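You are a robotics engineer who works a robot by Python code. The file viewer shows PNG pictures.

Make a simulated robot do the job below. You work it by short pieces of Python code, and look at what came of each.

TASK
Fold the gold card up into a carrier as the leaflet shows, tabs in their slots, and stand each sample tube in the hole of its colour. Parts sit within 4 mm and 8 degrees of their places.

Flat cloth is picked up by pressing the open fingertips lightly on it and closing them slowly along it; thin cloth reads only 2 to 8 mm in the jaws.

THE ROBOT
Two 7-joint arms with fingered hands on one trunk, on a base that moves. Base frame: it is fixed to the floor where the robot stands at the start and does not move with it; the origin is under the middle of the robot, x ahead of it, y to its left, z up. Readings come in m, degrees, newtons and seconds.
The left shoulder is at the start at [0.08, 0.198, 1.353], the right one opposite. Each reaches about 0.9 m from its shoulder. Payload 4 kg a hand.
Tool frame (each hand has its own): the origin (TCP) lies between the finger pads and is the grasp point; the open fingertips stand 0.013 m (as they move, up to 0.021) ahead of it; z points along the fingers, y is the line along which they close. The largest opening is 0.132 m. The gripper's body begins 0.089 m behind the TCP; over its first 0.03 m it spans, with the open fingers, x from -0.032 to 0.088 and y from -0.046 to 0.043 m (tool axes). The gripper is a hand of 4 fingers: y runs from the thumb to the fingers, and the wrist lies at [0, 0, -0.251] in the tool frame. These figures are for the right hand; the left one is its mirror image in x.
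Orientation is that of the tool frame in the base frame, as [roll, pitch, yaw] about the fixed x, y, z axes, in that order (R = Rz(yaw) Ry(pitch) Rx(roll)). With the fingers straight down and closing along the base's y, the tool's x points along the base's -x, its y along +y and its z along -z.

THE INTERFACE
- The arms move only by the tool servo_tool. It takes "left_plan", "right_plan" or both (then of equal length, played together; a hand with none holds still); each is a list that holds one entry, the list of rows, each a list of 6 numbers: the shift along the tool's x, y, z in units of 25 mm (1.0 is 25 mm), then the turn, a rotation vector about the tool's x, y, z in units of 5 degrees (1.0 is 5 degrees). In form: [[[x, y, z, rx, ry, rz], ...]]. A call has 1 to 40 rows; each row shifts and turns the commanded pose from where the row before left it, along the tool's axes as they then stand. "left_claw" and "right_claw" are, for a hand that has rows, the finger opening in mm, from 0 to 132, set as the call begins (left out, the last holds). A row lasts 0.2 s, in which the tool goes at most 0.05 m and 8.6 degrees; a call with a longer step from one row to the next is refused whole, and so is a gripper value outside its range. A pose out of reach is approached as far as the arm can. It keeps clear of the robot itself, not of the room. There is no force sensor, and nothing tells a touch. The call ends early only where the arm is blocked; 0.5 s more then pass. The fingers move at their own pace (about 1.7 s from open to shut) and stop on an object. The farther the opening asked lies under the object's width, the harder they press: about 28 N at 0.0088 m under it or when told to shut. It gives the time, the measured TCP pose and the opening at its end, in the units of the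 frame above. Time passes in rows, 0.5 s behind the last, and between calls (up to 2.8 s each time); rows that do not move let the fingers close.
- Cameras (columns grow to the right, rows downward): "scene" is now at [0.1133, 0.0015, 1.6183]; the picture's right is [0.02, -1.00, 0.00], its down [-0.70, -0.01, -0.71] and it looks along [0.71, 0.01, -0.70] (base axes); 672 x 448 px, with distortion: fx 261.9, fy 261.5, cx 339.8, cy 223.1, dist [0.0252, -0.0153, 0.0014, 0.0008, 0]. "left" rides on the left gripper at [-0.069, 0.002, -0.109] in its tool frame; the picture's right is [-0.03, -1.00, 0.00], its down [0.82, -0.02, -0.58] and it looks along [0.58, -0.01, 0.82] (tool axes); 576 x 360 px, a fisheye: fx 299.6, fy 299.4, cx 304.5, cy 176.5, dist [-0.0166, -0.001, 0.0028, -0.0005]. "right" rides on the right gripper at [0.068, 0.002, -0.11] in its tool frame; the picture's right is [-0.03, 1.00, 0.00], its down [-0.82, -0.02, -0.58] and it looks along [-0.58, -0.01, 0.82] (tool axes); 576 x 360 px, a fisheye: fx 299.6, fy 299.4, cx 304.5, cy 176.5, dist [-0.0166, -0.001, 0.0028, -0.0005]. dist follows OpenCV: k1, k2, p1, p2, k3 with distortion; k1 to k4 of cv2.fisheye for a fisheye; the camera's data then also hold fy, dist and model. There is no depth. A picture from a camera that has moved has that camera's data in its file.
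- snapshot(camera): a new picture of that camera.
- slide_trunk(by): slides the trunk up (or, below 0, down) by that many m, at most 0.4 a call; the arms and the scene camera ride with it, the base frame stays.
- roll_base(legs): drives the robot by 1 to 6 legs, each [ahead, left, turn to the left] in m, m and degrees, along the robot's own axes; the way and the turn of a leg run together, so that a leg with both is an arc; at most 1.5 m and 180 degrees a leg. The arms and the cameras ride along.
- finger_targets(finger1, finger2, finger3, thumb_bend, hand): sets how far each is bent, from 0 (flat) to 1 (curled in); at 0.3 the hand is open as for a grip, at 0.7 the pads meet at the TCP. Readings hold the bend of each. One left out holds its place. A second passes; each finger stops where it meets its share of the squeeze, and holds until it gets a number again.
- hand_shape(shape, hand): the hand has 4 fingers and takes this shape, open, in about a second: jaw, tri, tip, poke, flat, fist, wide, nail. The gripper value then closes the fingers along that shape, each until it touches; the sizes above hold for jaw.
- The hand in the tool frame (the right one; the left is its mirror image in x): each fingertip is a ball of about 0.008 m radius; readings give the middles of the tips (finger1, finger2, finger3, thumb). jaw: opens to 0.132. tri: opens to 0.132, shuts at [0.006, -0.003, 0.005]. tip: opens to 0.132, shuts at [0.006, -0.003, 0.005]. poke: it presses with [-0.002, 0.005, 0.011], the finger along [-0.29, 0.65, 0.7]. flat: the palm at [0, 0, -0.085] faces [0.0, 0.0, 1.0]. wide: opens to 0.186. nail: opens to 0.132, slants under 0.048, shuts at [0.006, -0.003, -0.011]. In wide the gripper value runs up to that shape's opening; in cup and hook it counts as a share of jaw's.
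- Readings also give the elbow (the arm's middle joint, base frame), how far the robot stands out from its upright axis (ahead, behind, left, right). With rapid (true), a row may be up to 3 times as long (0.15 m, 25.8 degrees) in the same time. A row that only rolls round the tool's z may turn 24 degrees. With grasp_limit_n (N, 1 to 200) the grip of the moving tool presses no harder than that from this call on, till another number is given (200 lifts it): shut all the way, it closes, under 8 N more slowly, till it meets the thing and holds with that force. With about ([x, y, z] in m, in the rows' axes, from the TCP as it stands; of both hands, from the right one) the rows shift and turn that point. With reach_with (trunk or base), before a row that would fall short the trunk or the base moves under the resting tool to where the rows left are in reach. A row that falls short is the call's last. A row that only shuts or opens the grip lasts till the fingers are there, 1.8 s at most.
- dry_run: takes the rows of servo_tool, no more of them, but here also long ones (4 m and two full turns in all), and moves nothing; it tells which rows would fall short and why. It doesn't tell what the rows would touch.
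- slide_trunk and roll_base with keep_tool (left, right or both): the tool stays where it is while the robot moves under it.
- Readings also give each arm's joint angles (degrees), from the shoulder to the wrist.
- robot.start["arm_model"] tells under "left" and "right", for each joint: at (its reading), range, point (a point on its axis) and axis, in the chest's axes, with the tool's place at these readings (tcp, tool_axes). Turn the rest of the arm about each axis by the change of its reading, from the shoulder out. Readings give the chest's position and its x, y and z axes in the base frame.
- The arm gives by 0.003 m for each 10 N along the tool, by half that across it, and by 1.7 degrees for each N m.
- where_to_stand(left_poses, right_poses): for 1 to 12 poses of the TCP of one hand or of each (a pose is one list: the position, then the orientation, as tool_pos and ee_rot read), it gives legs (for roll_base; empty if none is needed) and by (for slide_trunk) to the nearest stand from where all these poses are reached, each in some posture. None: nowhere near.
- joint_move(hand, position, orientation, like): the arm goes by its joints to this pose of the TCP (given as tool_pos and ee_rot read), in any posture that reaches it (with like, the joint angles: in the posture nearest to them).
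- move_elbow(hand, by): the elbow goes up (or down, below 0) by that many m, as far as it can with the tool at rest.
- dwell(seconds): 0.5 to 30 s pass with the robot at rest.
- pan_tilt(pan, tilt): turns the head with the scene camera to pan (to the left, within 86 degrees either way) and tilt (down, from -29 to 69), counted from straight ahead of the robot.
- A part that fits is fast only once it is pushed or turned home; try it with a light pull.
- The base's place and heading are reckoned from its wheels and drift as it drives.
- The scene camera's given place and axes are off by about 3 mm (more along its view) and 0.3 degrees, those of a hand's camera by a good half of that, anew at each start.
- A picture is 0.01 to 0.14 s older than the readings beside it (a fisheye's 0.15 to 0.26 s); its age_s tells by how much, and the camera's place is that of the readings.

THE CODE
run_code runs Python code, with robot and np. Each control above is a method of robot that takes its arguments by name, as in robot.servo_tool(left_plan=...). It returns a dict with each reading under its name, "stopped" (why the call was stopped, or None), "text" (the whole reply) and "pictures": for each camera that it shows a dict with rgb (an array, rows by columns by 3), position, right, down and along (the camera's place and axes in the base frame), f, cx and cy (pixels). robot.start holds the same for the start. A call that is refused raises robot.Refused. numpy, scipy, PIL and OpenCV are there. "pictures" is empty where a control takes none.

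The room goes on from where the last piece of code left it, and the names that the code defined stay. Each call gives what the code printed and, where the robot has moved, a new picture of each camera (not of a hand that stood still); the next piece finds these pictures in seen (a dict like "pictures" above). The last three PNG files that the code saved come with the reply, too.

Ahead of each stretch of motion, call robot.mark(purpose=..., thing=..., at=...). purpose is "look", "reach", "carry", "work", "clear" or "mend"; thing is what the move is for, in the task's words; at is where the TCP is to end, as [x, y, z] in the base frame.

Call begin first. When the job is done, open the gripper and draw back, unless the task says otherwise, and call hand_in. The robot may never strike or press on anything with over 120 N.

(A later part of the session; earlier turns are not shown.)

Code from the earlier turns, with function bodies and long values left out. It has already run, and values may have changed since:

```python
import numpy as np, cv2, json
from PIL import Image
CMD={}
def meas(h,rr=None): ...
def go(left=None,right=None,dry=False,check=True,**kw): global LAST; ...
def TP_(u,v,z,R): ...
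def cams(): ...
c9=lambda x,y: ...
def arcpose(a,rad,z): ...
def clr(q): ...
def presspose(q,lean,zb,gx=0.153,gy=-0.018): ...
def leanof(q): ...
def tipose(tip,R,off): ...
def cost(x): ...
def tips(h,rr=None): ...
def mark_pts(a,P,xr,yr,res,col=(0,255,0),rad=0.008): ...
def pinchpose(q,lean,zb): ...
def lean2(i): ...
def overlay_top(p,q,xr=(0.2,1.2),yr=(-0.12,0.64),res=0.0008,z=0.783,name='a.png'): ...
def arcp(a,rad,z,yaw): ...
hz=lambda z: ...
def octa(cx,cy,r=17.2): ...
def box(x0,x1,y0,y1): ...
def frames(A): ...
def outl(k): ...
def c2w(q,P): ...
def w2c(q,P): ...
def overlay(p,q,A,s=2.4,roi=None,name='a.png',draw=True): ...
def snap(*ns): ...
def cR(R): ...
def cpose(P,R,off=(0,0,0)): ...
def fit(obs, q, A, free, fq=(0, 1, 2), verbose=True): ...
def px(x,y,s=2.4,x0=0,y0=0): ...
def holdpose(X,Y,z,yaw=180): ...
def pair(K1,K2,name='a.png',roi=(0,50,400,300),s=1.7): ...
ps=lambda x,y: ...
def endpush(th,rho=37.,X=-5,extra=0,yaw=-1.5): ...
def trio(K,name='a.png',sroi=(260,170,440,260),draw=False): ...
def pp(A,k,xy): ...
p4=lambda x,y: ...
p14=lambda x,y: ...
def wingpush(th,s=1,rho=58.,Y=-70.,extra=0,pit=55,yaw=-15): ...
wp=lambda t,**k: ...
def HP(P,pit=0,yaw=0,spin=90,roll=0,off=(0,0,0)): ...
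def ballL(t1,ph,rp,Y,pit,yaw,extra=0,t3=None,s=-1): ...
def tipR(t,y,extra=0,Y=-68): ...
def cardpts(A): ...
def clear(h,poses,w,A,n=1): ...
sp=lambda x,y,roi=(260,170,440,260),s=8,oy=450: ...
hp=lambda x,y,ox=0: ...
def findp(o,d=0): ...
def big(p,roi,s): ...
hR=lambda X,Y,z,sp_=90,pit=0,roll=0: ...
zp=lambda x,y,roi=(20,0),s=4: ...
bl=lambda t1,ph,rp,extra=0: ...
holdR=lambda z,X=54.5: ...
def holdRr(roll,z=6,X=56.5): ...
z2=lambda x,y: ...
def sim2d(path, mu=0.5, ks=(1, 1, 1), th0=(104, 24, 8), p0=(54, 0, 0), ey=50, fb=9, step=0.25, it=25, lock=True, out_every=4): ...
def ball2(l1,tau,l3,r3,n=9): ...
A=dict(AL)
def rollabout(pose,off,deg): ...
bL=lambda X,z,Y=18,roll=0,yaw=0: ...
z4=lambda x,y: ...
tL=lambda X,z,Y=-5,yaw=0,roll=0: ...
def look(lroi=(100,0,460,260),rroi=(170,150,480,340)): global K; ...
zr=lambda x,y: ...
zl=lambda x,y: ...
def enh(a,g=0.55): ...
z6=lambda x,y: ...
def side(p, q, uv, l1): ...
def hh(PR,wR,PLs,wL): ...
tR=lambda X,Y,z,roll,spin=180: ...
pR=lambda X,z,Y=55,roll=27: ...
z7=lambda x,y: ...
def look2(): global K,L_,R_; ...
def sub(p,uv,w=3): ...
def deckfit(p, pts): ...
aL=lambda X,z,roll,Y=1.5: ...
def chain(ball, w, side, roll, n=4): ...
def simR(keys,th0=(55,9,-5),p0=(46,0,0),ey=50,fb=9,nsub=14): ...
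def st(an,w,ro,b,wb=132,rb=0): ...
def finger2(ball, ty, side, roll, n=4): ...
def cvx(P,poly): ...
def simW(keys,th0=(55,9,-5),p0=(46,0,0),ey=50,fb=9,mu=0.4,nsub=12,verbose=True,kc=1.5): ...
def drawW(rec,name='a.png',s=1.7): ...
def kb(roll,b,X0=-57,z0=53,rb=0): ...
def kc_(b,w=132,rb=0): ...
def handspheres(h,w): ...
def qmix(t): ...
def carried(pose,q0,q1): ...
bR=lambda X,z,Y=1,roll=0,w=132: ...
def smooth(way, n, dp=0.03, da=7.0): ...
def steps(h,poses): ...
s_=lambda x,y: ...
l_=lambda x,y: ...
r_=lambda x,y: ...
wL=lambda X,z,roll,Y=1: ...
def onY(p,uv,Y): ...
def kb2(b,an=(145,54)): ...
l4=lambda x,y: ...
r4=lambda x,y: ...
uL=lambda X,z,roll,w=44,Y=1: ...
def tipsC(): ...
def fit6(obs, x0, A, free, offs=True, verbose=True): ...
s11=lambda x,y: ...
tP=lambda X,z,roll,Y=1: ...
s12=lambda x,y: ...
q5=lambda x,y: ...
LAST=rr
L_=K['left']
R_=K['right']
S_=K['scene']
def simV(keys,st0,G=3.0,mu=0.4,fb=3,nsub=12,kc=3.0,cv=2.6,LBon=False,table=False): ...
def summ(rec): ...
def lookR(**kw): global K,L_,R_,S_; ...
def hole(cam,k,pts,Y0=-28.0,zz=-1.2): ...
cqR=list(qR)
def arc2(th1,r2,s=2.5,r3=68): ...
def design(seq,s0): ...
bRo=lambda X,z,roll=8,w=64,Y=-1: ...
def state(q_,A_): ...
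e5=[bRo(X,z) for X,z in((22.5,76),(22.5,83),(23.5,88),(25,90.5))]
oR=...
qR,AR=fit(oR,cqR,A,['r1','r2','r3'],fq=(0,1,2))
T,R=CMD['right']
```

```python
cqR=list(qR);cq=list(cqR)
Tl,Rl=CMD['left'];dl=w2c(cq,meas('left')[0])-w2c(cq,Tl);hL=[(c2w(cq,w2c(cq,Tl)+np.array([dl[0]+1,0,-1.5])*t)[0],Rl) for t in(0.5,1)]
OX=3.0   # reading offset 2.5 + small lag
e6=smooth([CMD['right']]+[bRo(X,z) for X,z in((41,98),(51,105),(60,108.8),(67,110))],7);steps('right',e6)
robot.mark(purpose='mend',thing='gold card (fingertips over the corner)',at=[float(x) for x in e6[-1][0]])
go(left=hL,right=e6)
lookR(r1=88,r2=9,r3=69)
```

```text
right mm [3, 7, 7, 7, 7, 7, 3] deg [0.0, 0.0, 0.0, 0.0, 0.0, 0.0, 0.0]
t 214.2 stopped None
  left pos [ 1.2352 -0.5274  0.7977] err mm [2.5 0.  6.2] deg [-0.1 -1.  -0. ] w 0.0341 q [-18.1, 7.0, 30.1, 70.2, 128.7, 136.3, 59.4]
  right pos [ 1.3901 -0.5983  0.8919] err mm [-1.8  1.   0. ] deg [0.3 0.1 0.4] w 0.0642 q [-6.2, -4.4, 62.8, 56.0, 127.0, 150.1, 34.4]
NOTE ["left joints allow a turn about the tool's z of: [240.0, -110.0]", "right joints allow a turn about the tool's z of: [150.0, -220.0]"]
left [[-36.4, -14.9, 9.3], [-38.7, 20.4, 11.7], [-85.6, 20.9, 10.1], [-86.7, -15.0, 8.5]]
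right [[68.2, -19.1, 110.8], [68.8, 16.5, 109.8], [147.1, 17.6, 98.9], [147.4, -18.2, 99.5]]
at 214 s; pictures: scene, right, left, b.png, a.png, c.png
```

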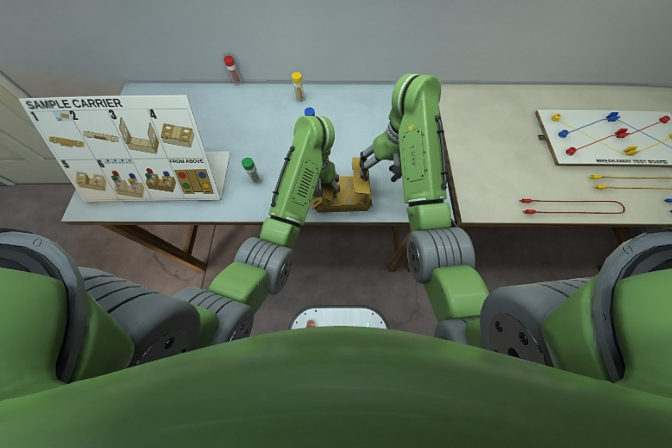

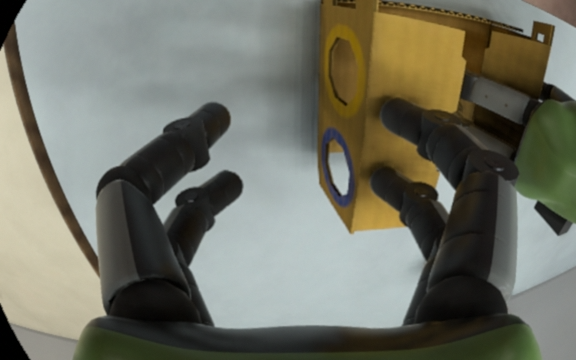

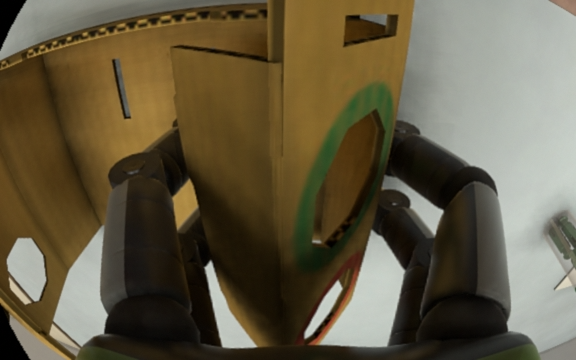

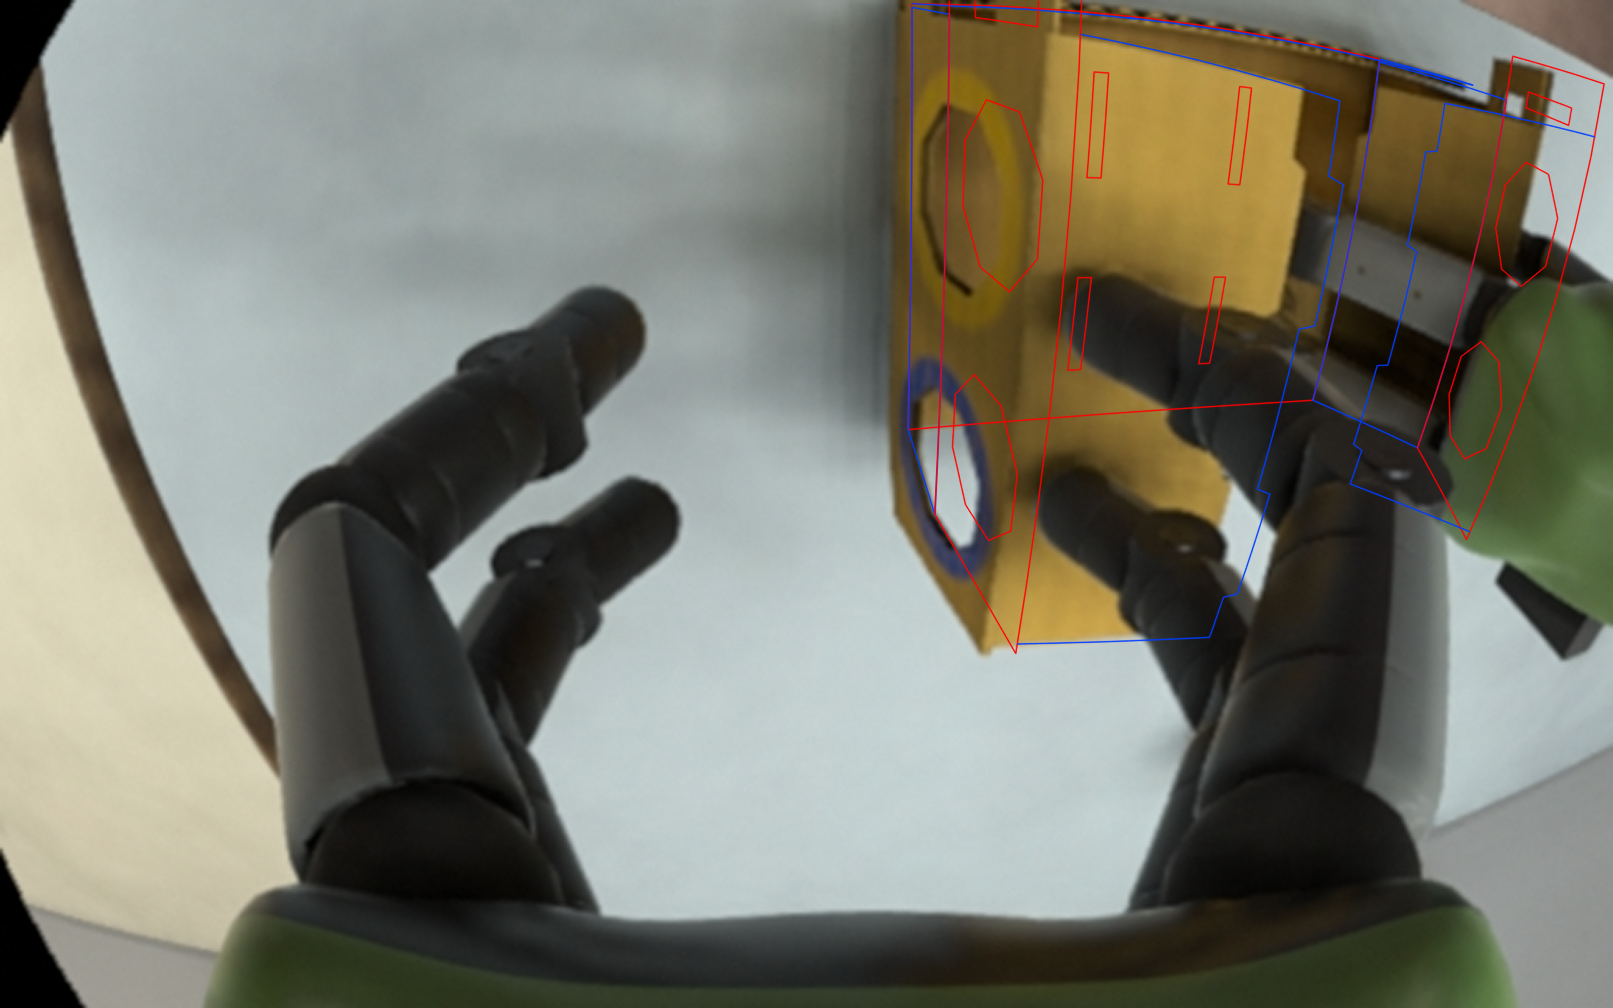

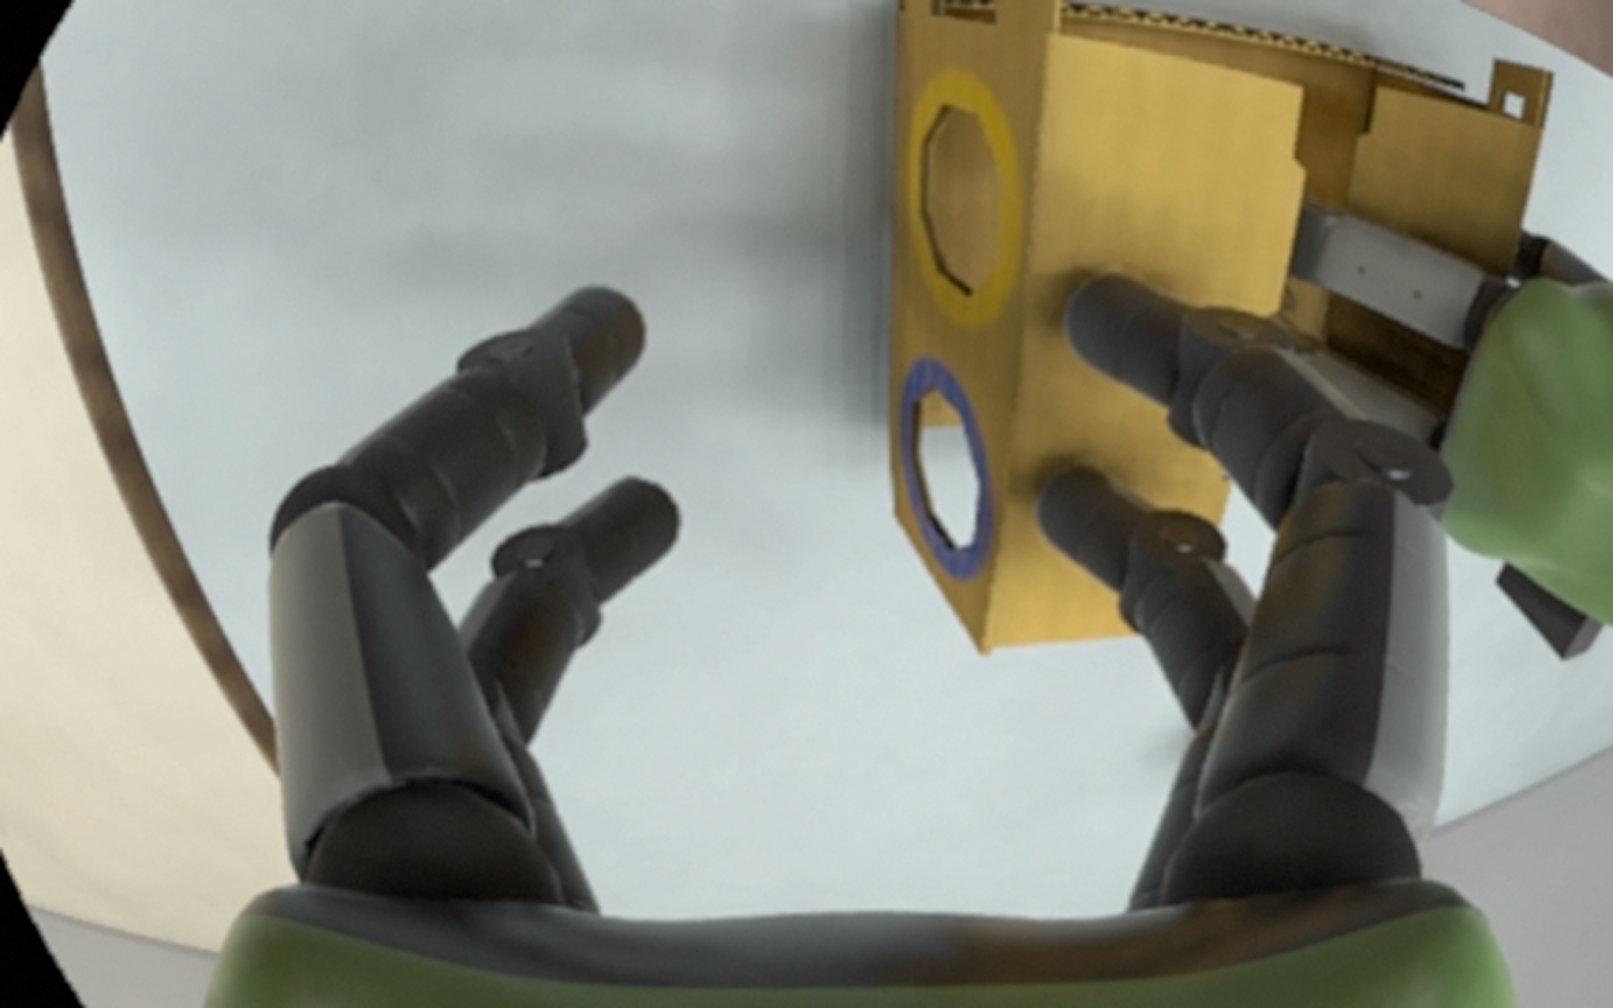

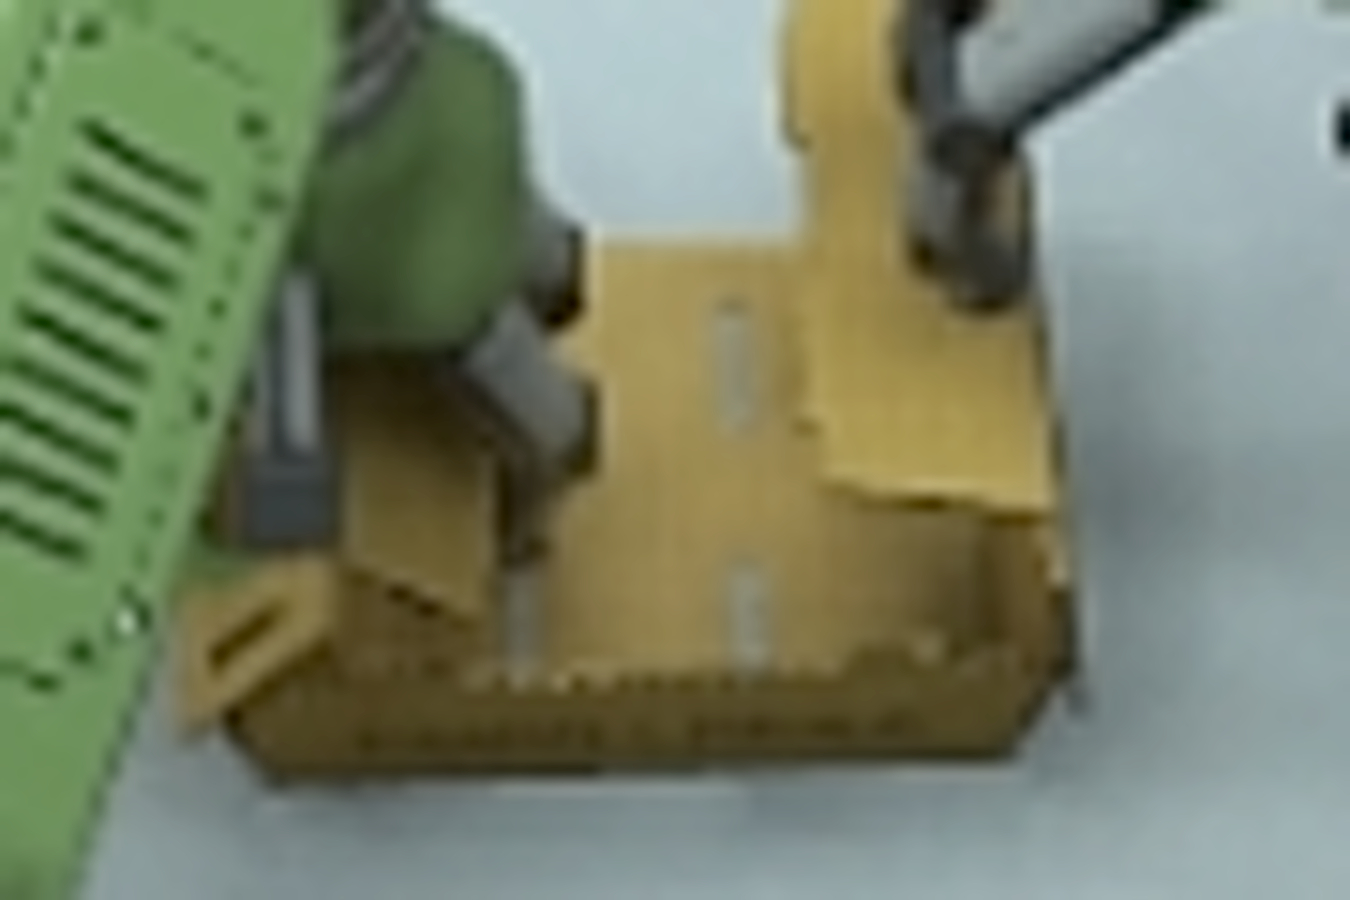

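```python
oR=hole(R_,'r2',dict(fl=(943,103),fr=(970,112),rf=(1001,190),rb=(997,262),br=(970,297),lf=(921,150),lb=(921,218)))+[(R_,'r2',(54.7,63.5,-1.2),l_(985,656)),(R_,'r2',(-0.5,63.5,-1.2),l_(894,515)),(R_,'r3',(43.5,-58,-1.2),l_(1302,89)),(R_,'r3',(43.5,-45,-1.2),l_(1294,157)),(R_,'r3',(0,-62.5,-1.2),l_(1049,34)),(R_,'e',(43,-77,0),l_(1464,86)),(R_,'r2',(13.5,-62.3,-1.2),l_(932,14)),(R_,'r2',(39.5,-62.3,-1.2),l_(996,24))]
qR,AR=fit(oR,cqR,A,['r1','r2','r3'],fq=());state(qR,AR)
qR2,AR2=fit(oR,cqR,A,['r1','r2','r3'],fq=(0,1));state(qR2,AR2)
s15=lambda x,y:zp(x,y,(300,160),15)
oS=[(S_,'base',(24,46.5,1),s15(732,302)),(S_,'base',(24,15.5,1),s15(738,432)),(S_,'base',(24,-15.5,1),s15(745,565)),(S_,'base',(-24,-15.5,1),s15(520,572)),(S_,'base',(77,-64.5,-1),s15(1015,755)),(S_,'base',(-77,-64.5,-1),s15(272,785)),(S_,'r2',(0,-77,0),s15(1080,708)),(S_,'r3',(43.5,-58,-1),s15(828,478)),(S_,'r3',(0,-62,-1),s15(1055,512)),(S_,'r2',(53.7,-77,0),s15(1063,578))]
qS,AS=fit(oS,cqR,AR,['r1','r2','r3'],fq=(0,1,2))
```

```text
[0.8704 0.0941 3.3545 0.7825] {'e': 89.0, 'r1': 77.3, 'r2': 23.3, 'r3': 71.8, 'l1': 55.0, 'l2': 57.0, 'l3': 105.0} res [[-0.2, 1.0], [2.3, 2.1], [0.3, -1.3], [0.2, 1.1], [-0.1, 0.4], [-0.1, -1.1], [-0.3, -1.9], [1.5, -0.2], [1.6, -0.2], [-0.1, 0.7], [-0.8, 2.9], [-0.4, -0.9], [3.0, -0.5], [-0.8, 1.0], [-0.6, 0.4]]
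pts [[86.8, 43.2], [76.9, 96.0], [30.8, 102.1]] ball [ 68.5 110.3] [147.3  99.2] s 10.2 n 13.1 alpha 120.0
[0.874  0.094  3.3545 0.7825] {'e': 89.0, 'r1': 81.9, 'r2': 18.6, 'r3': 72.4, 'l1': 55.0, 'l2': 57.0, 'l3': 105.0} res [[-0.3, 0.7], [2.3, 1.8], [0.3, -1.6], [0.2, 1.0], [-0.1, 0.3], [-0.1, -1.4], [-0.4, -2.1], [1.5, 0.3], [1.6, 0.0], [-0.0, 0.1], [-0.7, 2.5], [-0.3, -1.5], [0.3, -1.6], [-0.8, 0.5], [-0.6, -0.2]]
pts [[83.3, 43.9], [73.5, 96.7], [27.3, 102.4]] ball [ 64.9 110.3] [143.6  99.2] s 10.2 n 12.5 alpha 122.0
[0.8744 0.0933 3.0447 0.7825] {'e': 89.0, 'r1': 81.8, 'r2': 18.1, 'r3': 70.1, 'l1': 55.0, 'l2': 57.0, 'l3': 105.0} res [[-0.2, 0.3], [0.0, -0.1], [0.1, -0.6], [-0.1, -0.4], [0.2, 0.3], [-0.1, 0.3], [0.0, 0.3], [-0.2, -0.1], [0.2, -0.3], [0.0, 0.2]]
at 214 s; pictures: none, as the robot has not moved
```

```python
cqR=list(qR2);cq=list(cqR)
st4=((81.5,18.5,71.5),(74.7,13,70.2),(104,35,99.5))
seq=[(81.5,18.5,71.5),(85,24,77),(87,32,82),(88,43,80),(88,55,75),(88,66,71),(88.5,76,69)]
fw=np.array(design(seq,11));print(fw.round(1).tolist())
ff=np.array([(0,0),(0,-1.5),(.5,-3),(1,-3),(1,-2),(.5,-1.5),(.5,-1)]);fw2=fw+ff
for G,mu,ds,dx,dzz in((3,0.45,0,0,0),(2.3,0.35,0,0,0),(3.5,0.45,3,0,0),(3,0.7,-3,0,0),(3,0.45,0,-2,1),(3,0.45,0,2,-1)):
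    b=arc2(81.5,18.5,11+ds,71.5);off=b-fw[0]
    s3,rec=simV([kc_(b-(0,.5),64,8)]+[kc_(x+off+(dx,dzz),64,8) for x in fw2[1:]],st4,G=G,mu=mu,nsub=10,kc=0.7);print('  ',G,mu,ds,dx,dzz,[tuple(r[2].round(0).astype(int).tolist()+[(c[2] if c[1]==2 else 'd%d'%c[2],c[3]) for c in r[3]]) for r in rec])
T,R=CMD['right'];bc=w2c(cq,T+R@np.array([0,0.040,0.005]));print('cmd ball',bc.round(1),(fw2-fw[0]+bc[[0,2]]).round(1).tolist())
```

```text
[[64.7, 107.4], [53.8, 103.1], [44.1, 97.6], [34.6, 90.3], [27.2, 81.7], [22.1, 72.6], [18.4, 63.3]]
   3 0.45 0 0 0 [(84, 25, 76, (8, 5.2)), (85, 35, 80, (7, 8.2)), (86, 45, 81, (5, 8.2)), (87, 56, 76, (5, 6.0)), (87, 66, 72, (4, 4.5)), (87, 75, 69, (3, 3.3))]
   2.3 0.35 0 0 0 [(83, 27, 73, (9, 4.3)), (84, 38, 77, (7, 6.5)), (85, 48, 77, (5, 5.9)), (86, 57, 73, (5, 4.6)), (87, 67, 70, (4, 3.6)), (86, 75, 69, (5, 3.1))]
   3.5 0.45 3 0 0 [(86, 22, 78, (11, 4.3)), (88, 29, 85, (9, 7.1)), (91, 36, 87, (8, 9.0)), (93, 45, 87, (7, 8.7)), (92, 57, 81, (7, 6.3)), (91, 68, 76, (6, 4.5))]
   3 0.7 -3 0 0 [(83, 27, 74, (6, 6.6)), (83, 39, 76, (4, 9.8)), (83, 52, 74, (3, 7.3)), (84, 62, 70, (2, 5.5)), (84, 72, 67, (1, 4.0)), (85, 81, 65, (0, 2.9))]
   3 0.45 0 -2 1 [(87, 23, 72, (9, 3.9)), (88, 32, 78, (7, 7.1)), (90, 40, 79, (5, 8.5)), (91, 50, 77, (4, 6.8)), (91, 61, 73, (4, 5.0)), (90, 71, 69, (3, 3.6))]
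   3 0.45 0 2 -1 [(82, 28, 79, (8, 6.3)), (82, 39, 82, (6, 9.0)), (83, 50, 80, (5, 7.3)), (83, 60, 75, (5, 5.4)), (84, 70, 71, (4, 4.1)), (84, 79, 69, (4, 3.0))]
cmd ball [ 66.4  -0.7 110. ] [[66.4, 110.0], [55.5, 104.2], [46.3, 97.1], [37.3, 89.9], [29.9, 82.2], [24.2, 73.7], [20.6, 64.8]]
at 214 s; pictures: none, as the robot has not moved
```

```python
cq=list(cqR);OX=0
pth=fw2-fw[0]+bc[[0,2]]
e7=smooth([CMD['right']]+[bRo(X,z) for X,z in pth[1:5]],8);steps('right',e7)
robot.mark(purpose='work',thing='gold card (right deck down)',at=[float(x) for x in e7[-1][0]])
go(right=e7)
lookR(r1=87,r2=56,r3=76)
```

```text
right mm [3, 7, 7, 7, 7, 7, 7, 3] deg [0.0, 0.0, 0.0, 0.0, 0.0, 0.0, 0.0, 0.0]
t 216.4 stopped None
  left pos [ 1.2331 -0.5265  0.7985] err mm [0.4 0.9 7. ] deg [-0.7 -1.2  0. ] w 0.0411 q [-17.7, 7.2, 30.1, 70.0, 128.9, 136.6, 58.9]
  right pos [ 1.3566 -0.5835  0.8655] err mm [-1.7  1.6  1.4] deg [0.2 0.2 0.2] w 0.0645 q [-10.8, -1.9, 54.5, 59.9, 131.6, 144.3, 43.5]
NOTE ["right joints allow a turn about the tool's z of: [140.0, -230.0]"]
left [[-33.6, -15.8, 10.2], [-39.6, 21.4, 12.0], [-90.9, 21.4, 12.0], [-89.8, -16.0, 11.5]]
right [[27.9, -18.3, 84.5], [27.9, 17.8, 84.3], [106.9, 18.1, 72.4], [107.1, -17.7, 73.0]]
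at 217 s; pictures: scene, right, left, b.png, a.png, c.png
```

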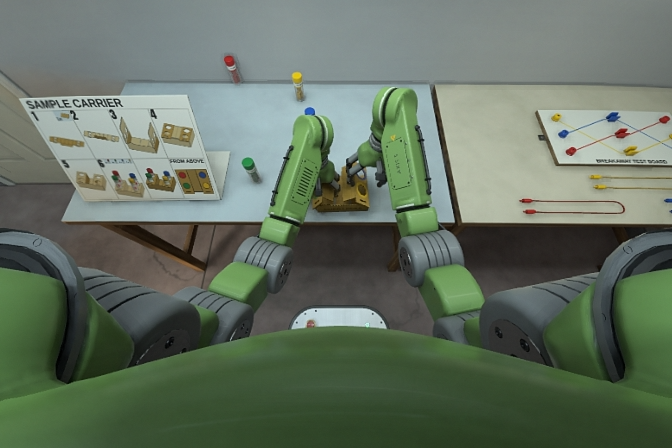

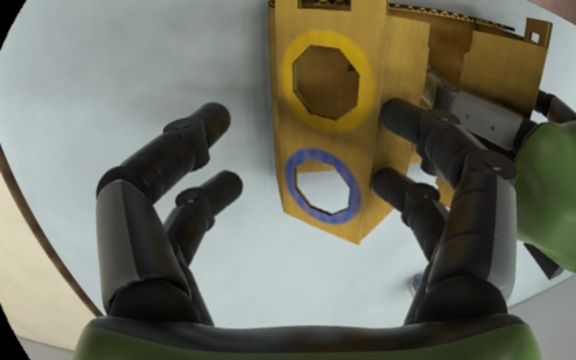

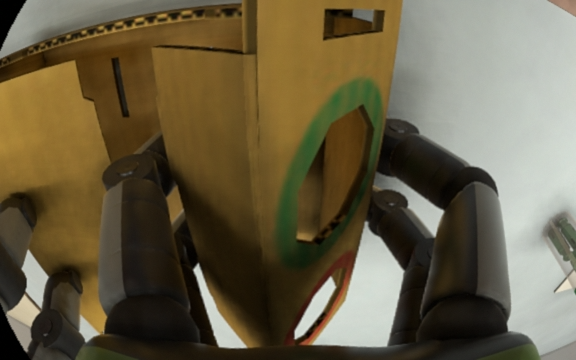

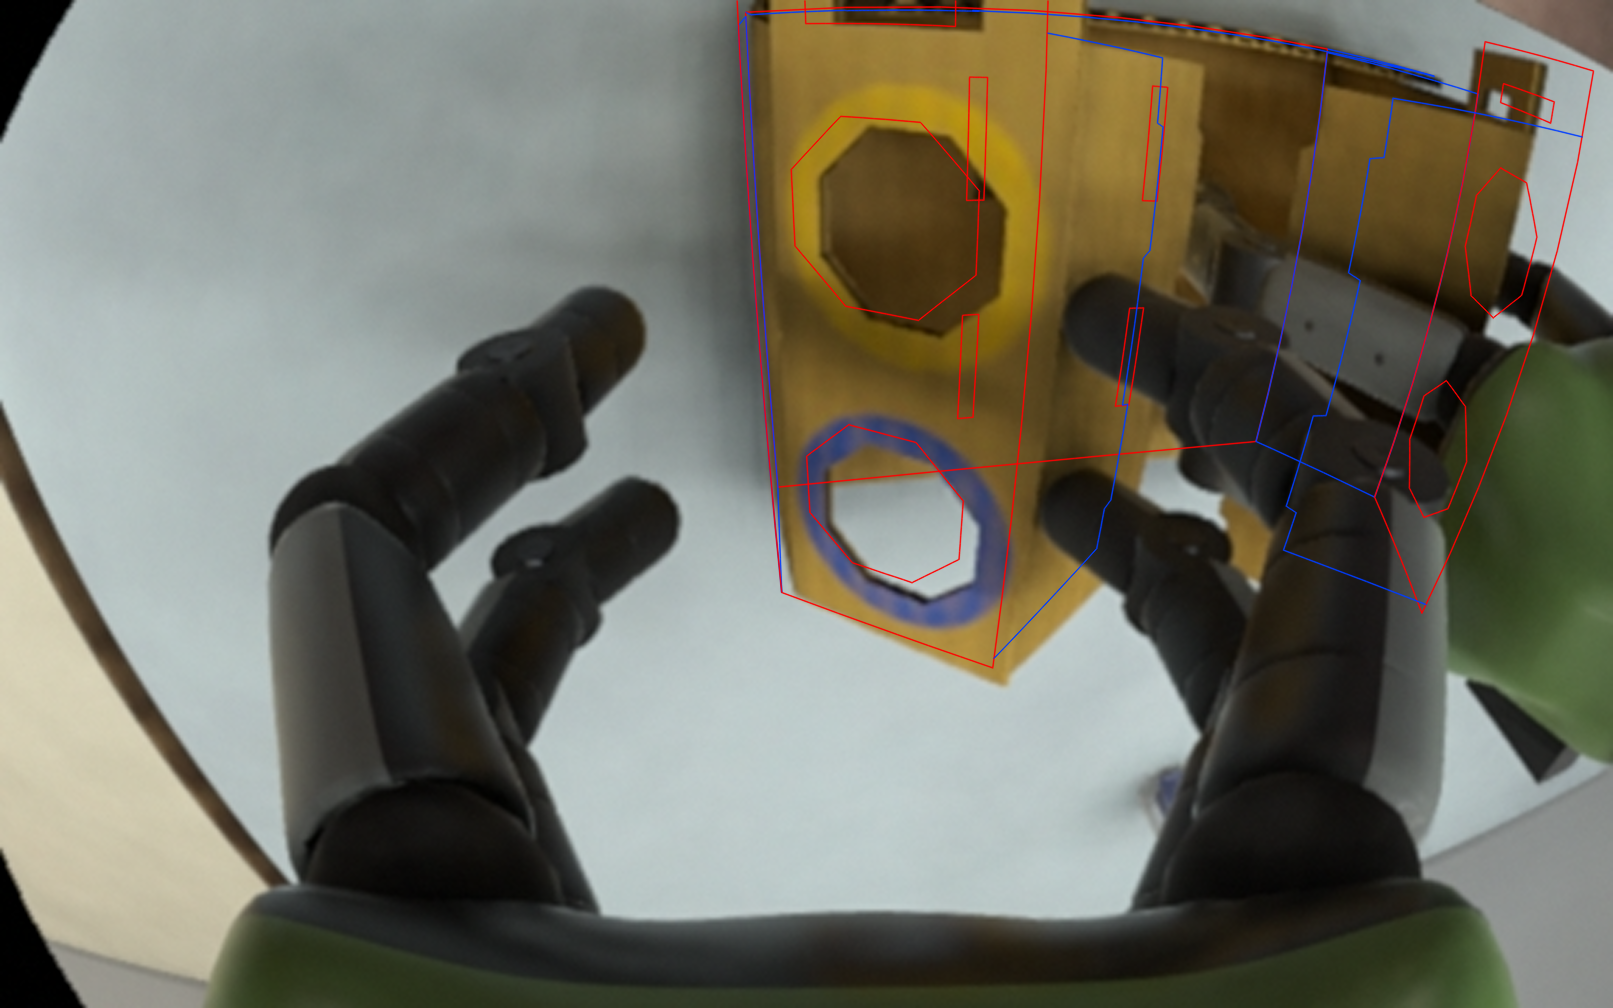

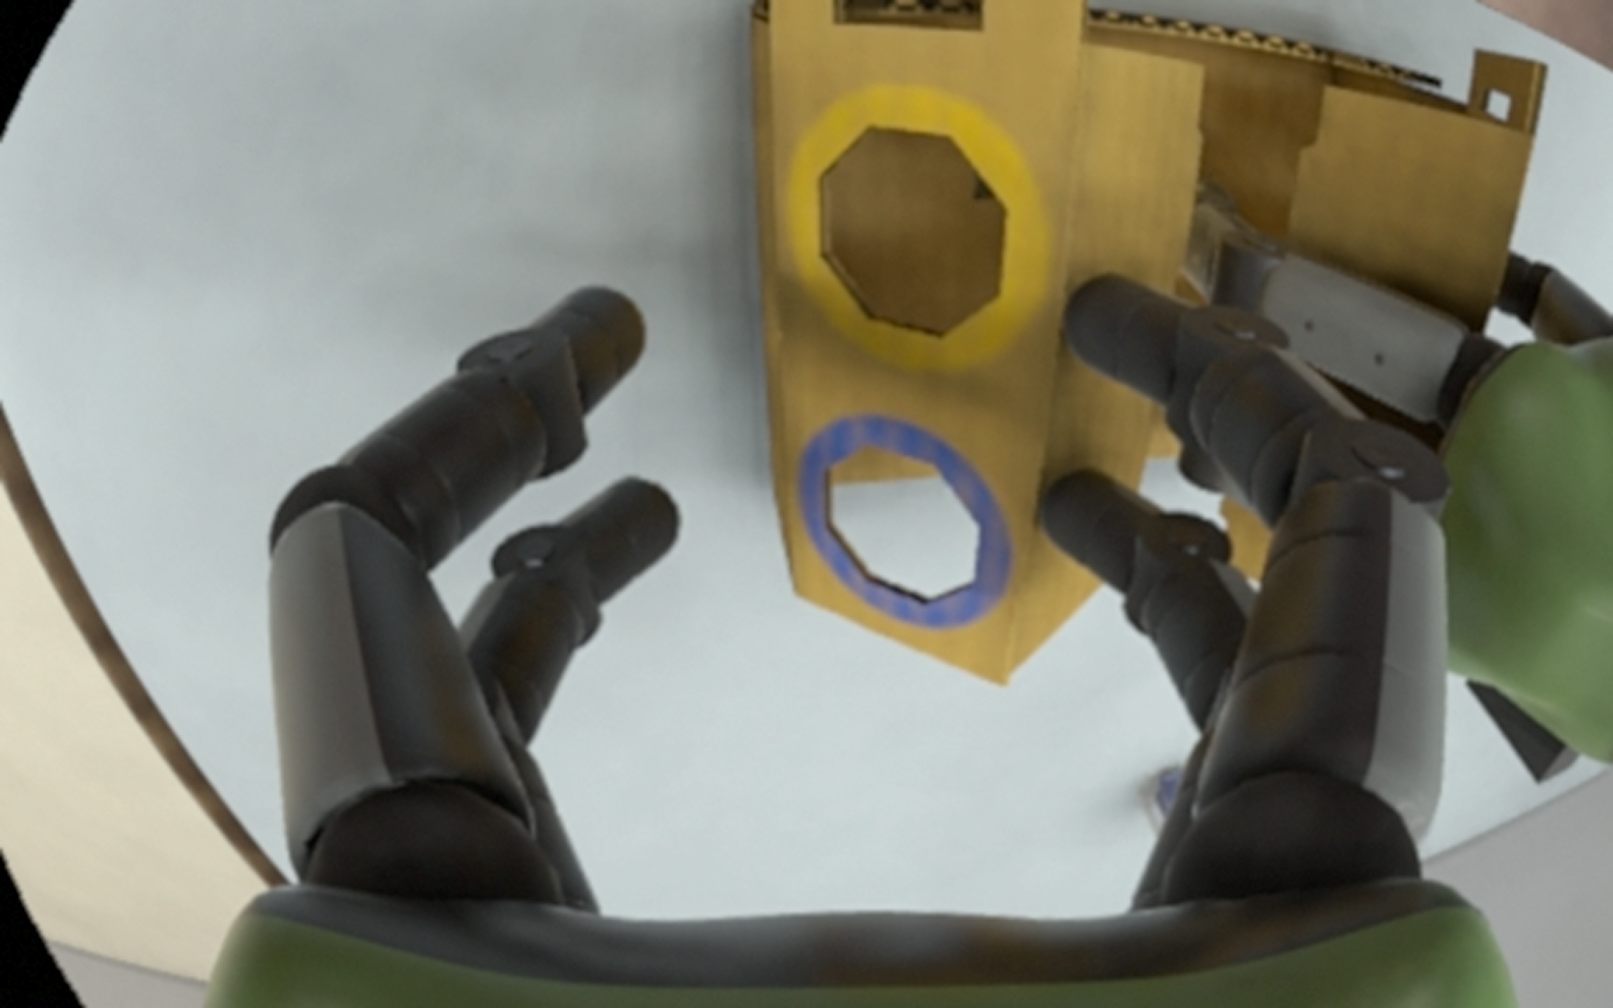

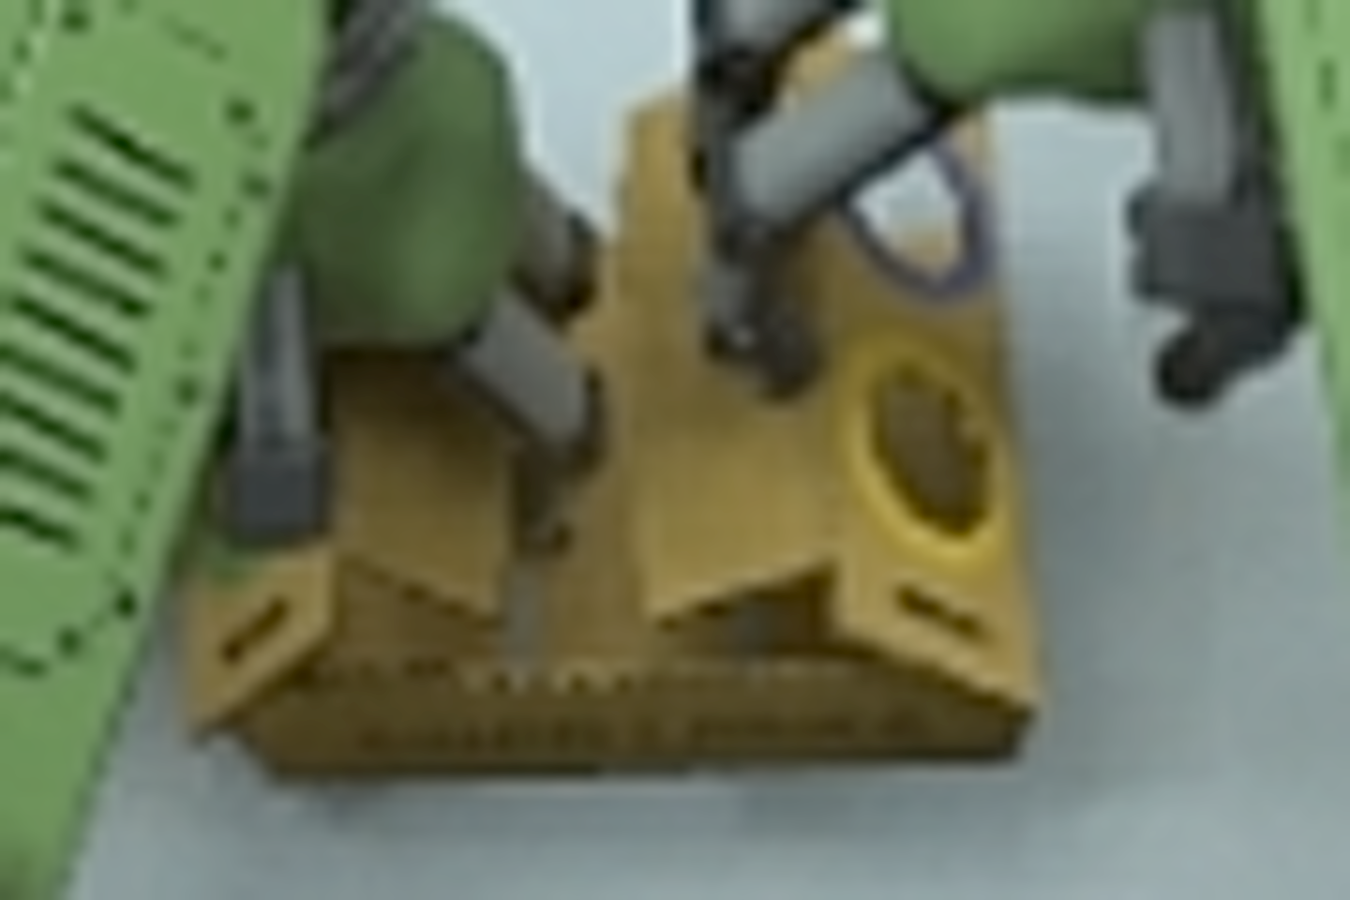

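```python
oR=hole(R_,'r2',dict(fl=(869,126),fr=(946,135),rf=(1007,212),rb=(1003,299),br=(942,338),lf=(819,177),lb=(821,254)))+[(R_,'r2',(54.7,63.5,-1.2),l_(1006,687)),(R_,'r2',(-0.5,63.5,-1.2),l_(795,593)),(R_,'r3',(43.5,-58,-1.2),l_(1203,66)),(R_,'r3',(43.5,-45,-1.2),l_(1198,126)),(R_,'r1',(0,63.5,-1.2),l_(773,492)),(R_,'e',(43,-77,0),l_(1441,82)),(R_,'e',(43,77,0),l_(751,10)),(R_,'r2',(13.5,-62.3,-1.2),l_(833,22)),(R_,'r2',(39.5,-62.3,-1.2),l_(983,32)),(R_,'base',(24,-15.5,1.2),l_(983,199))]
qR,AR=fit(oR,cqR,A,['r1','r2','r3'],fq=(0,1,2));state(qR,AR)
print(LAST['left_fingertips'],LAST['left_bend'])
for h in('left','right'):
    T,R=meas(h);S,nm=handspheres(h,50 if h=='left' else 64);c=w2c(qR,T+S[:,:3]/1000@R.T);print(h,w2c(qR,T).round(1),(c[:52,0]+S[:52,3]).max().round(1),(c[:52,0]-S[:52,3]).min().round(1))
```

```text
[0.8733 0.0946 2.8546 0.7825] {'e': 89.0, 'r1': 93.8, 'r2': 43.5, 'r3': 78.7, 'l1': 55.0, 'l2': 57.0, 'l3': 105.0} res [[-0.1, 0.1], [0.1, 0.2], [-1.5, -1.5], [-2.0, -2.1], [-0.8, -0.9], [0.3, 0.2], [0.3, -0.0], [0.5, -0.4], [1.4, -0.6], [0.1, 0.7], [-0.5, 3.1], [0.2, -1.8], [-1.6, -0.1], [2.5, 1.2], [1.2, 0.7], [-0.0, -0.5], [-1.3, 1.2]]
pts [[74.0, 44.2], [34.6, 80.6], [-3.0, 53.2]] ball [28.6 84.4] [107.7  72.7] s 2.6 n 6.6 alpha 148.0
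[[-0.0186, 0.0345, 0.0061], [0.0186, 0.0282, 0.0042], [0.0181, -0.0231, 0.0038], [-0.0193, -0.0217, 0.0044]] [0.54, 0.58, 0.62, 0.6]
left [-67.3   1.9  16. ] -10.4 -125.0
right [68.7 -0.2 83. ] 134.0 16.7
at 217 s; pictures: none, as the robot has not moved
```

```python
cqR=list(qR);cq=list(cqR)
T,R=CMD['right'];print('cmd ball',w2c(cq,T+R@np.array([0,0.040,0.005])).round(1))
e8=smooth([CMD['right']]+[bRo(X,z) for X,z in((27.3,75),(23.7,67.7),(21,59.3),(19.5,52))],7);steps('right',e8)
robot.mark(purpose='work',thing='gold card (right lug over its tab)',at=[float(x) for x in e8[-1][0]])
go(right=e8)
lookR(r1=91,r2=83,r3=68)
```

```text
cmd ball [30.6 -1.3 82.2]
right mm [3, 5, 5, 5, 5, 5, 3] deg [0.2, 0.3, 0.0, 0.0, 0.0, 0.0, 0.0]
t 218.4 stopped None
  left pos [ 1.2332 -0.5265  0.7986] err mm [0.5 0.9 7.1] deg [-0.6 -0.9  0.1] w 0.0411 q [-17.8, 7.2, 30.2, 69.9, 128.7, 136.7, 58.9]
  right pos [ 1.3462 -0.5786  0.8338] err mm [-2.   2.  -0.1] deg [0.2 0.4 0.4] w 0.0642 q [-12.1, -0.1, 47.3, 61.9, 136.8, 137.1, 50.1]
NOTE ["right joints allow a turn about the tool's z of: [130.0, -230.0]"]
left [[-32.7, -16.6, 10.1], [-39.1, 20.6, 11.9], [-90.4, 20.0, 12.2], [-88.9, -17.4, 11.7]]
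right [[17.2, -18.2, 52.9], [17.0, 17.9, 52.7], [96.0, 18.4, 40.6], [96.3, -17.4, 41.3]]
at 218 s; pictures: scene, right, b.png, a.png, c.png
```

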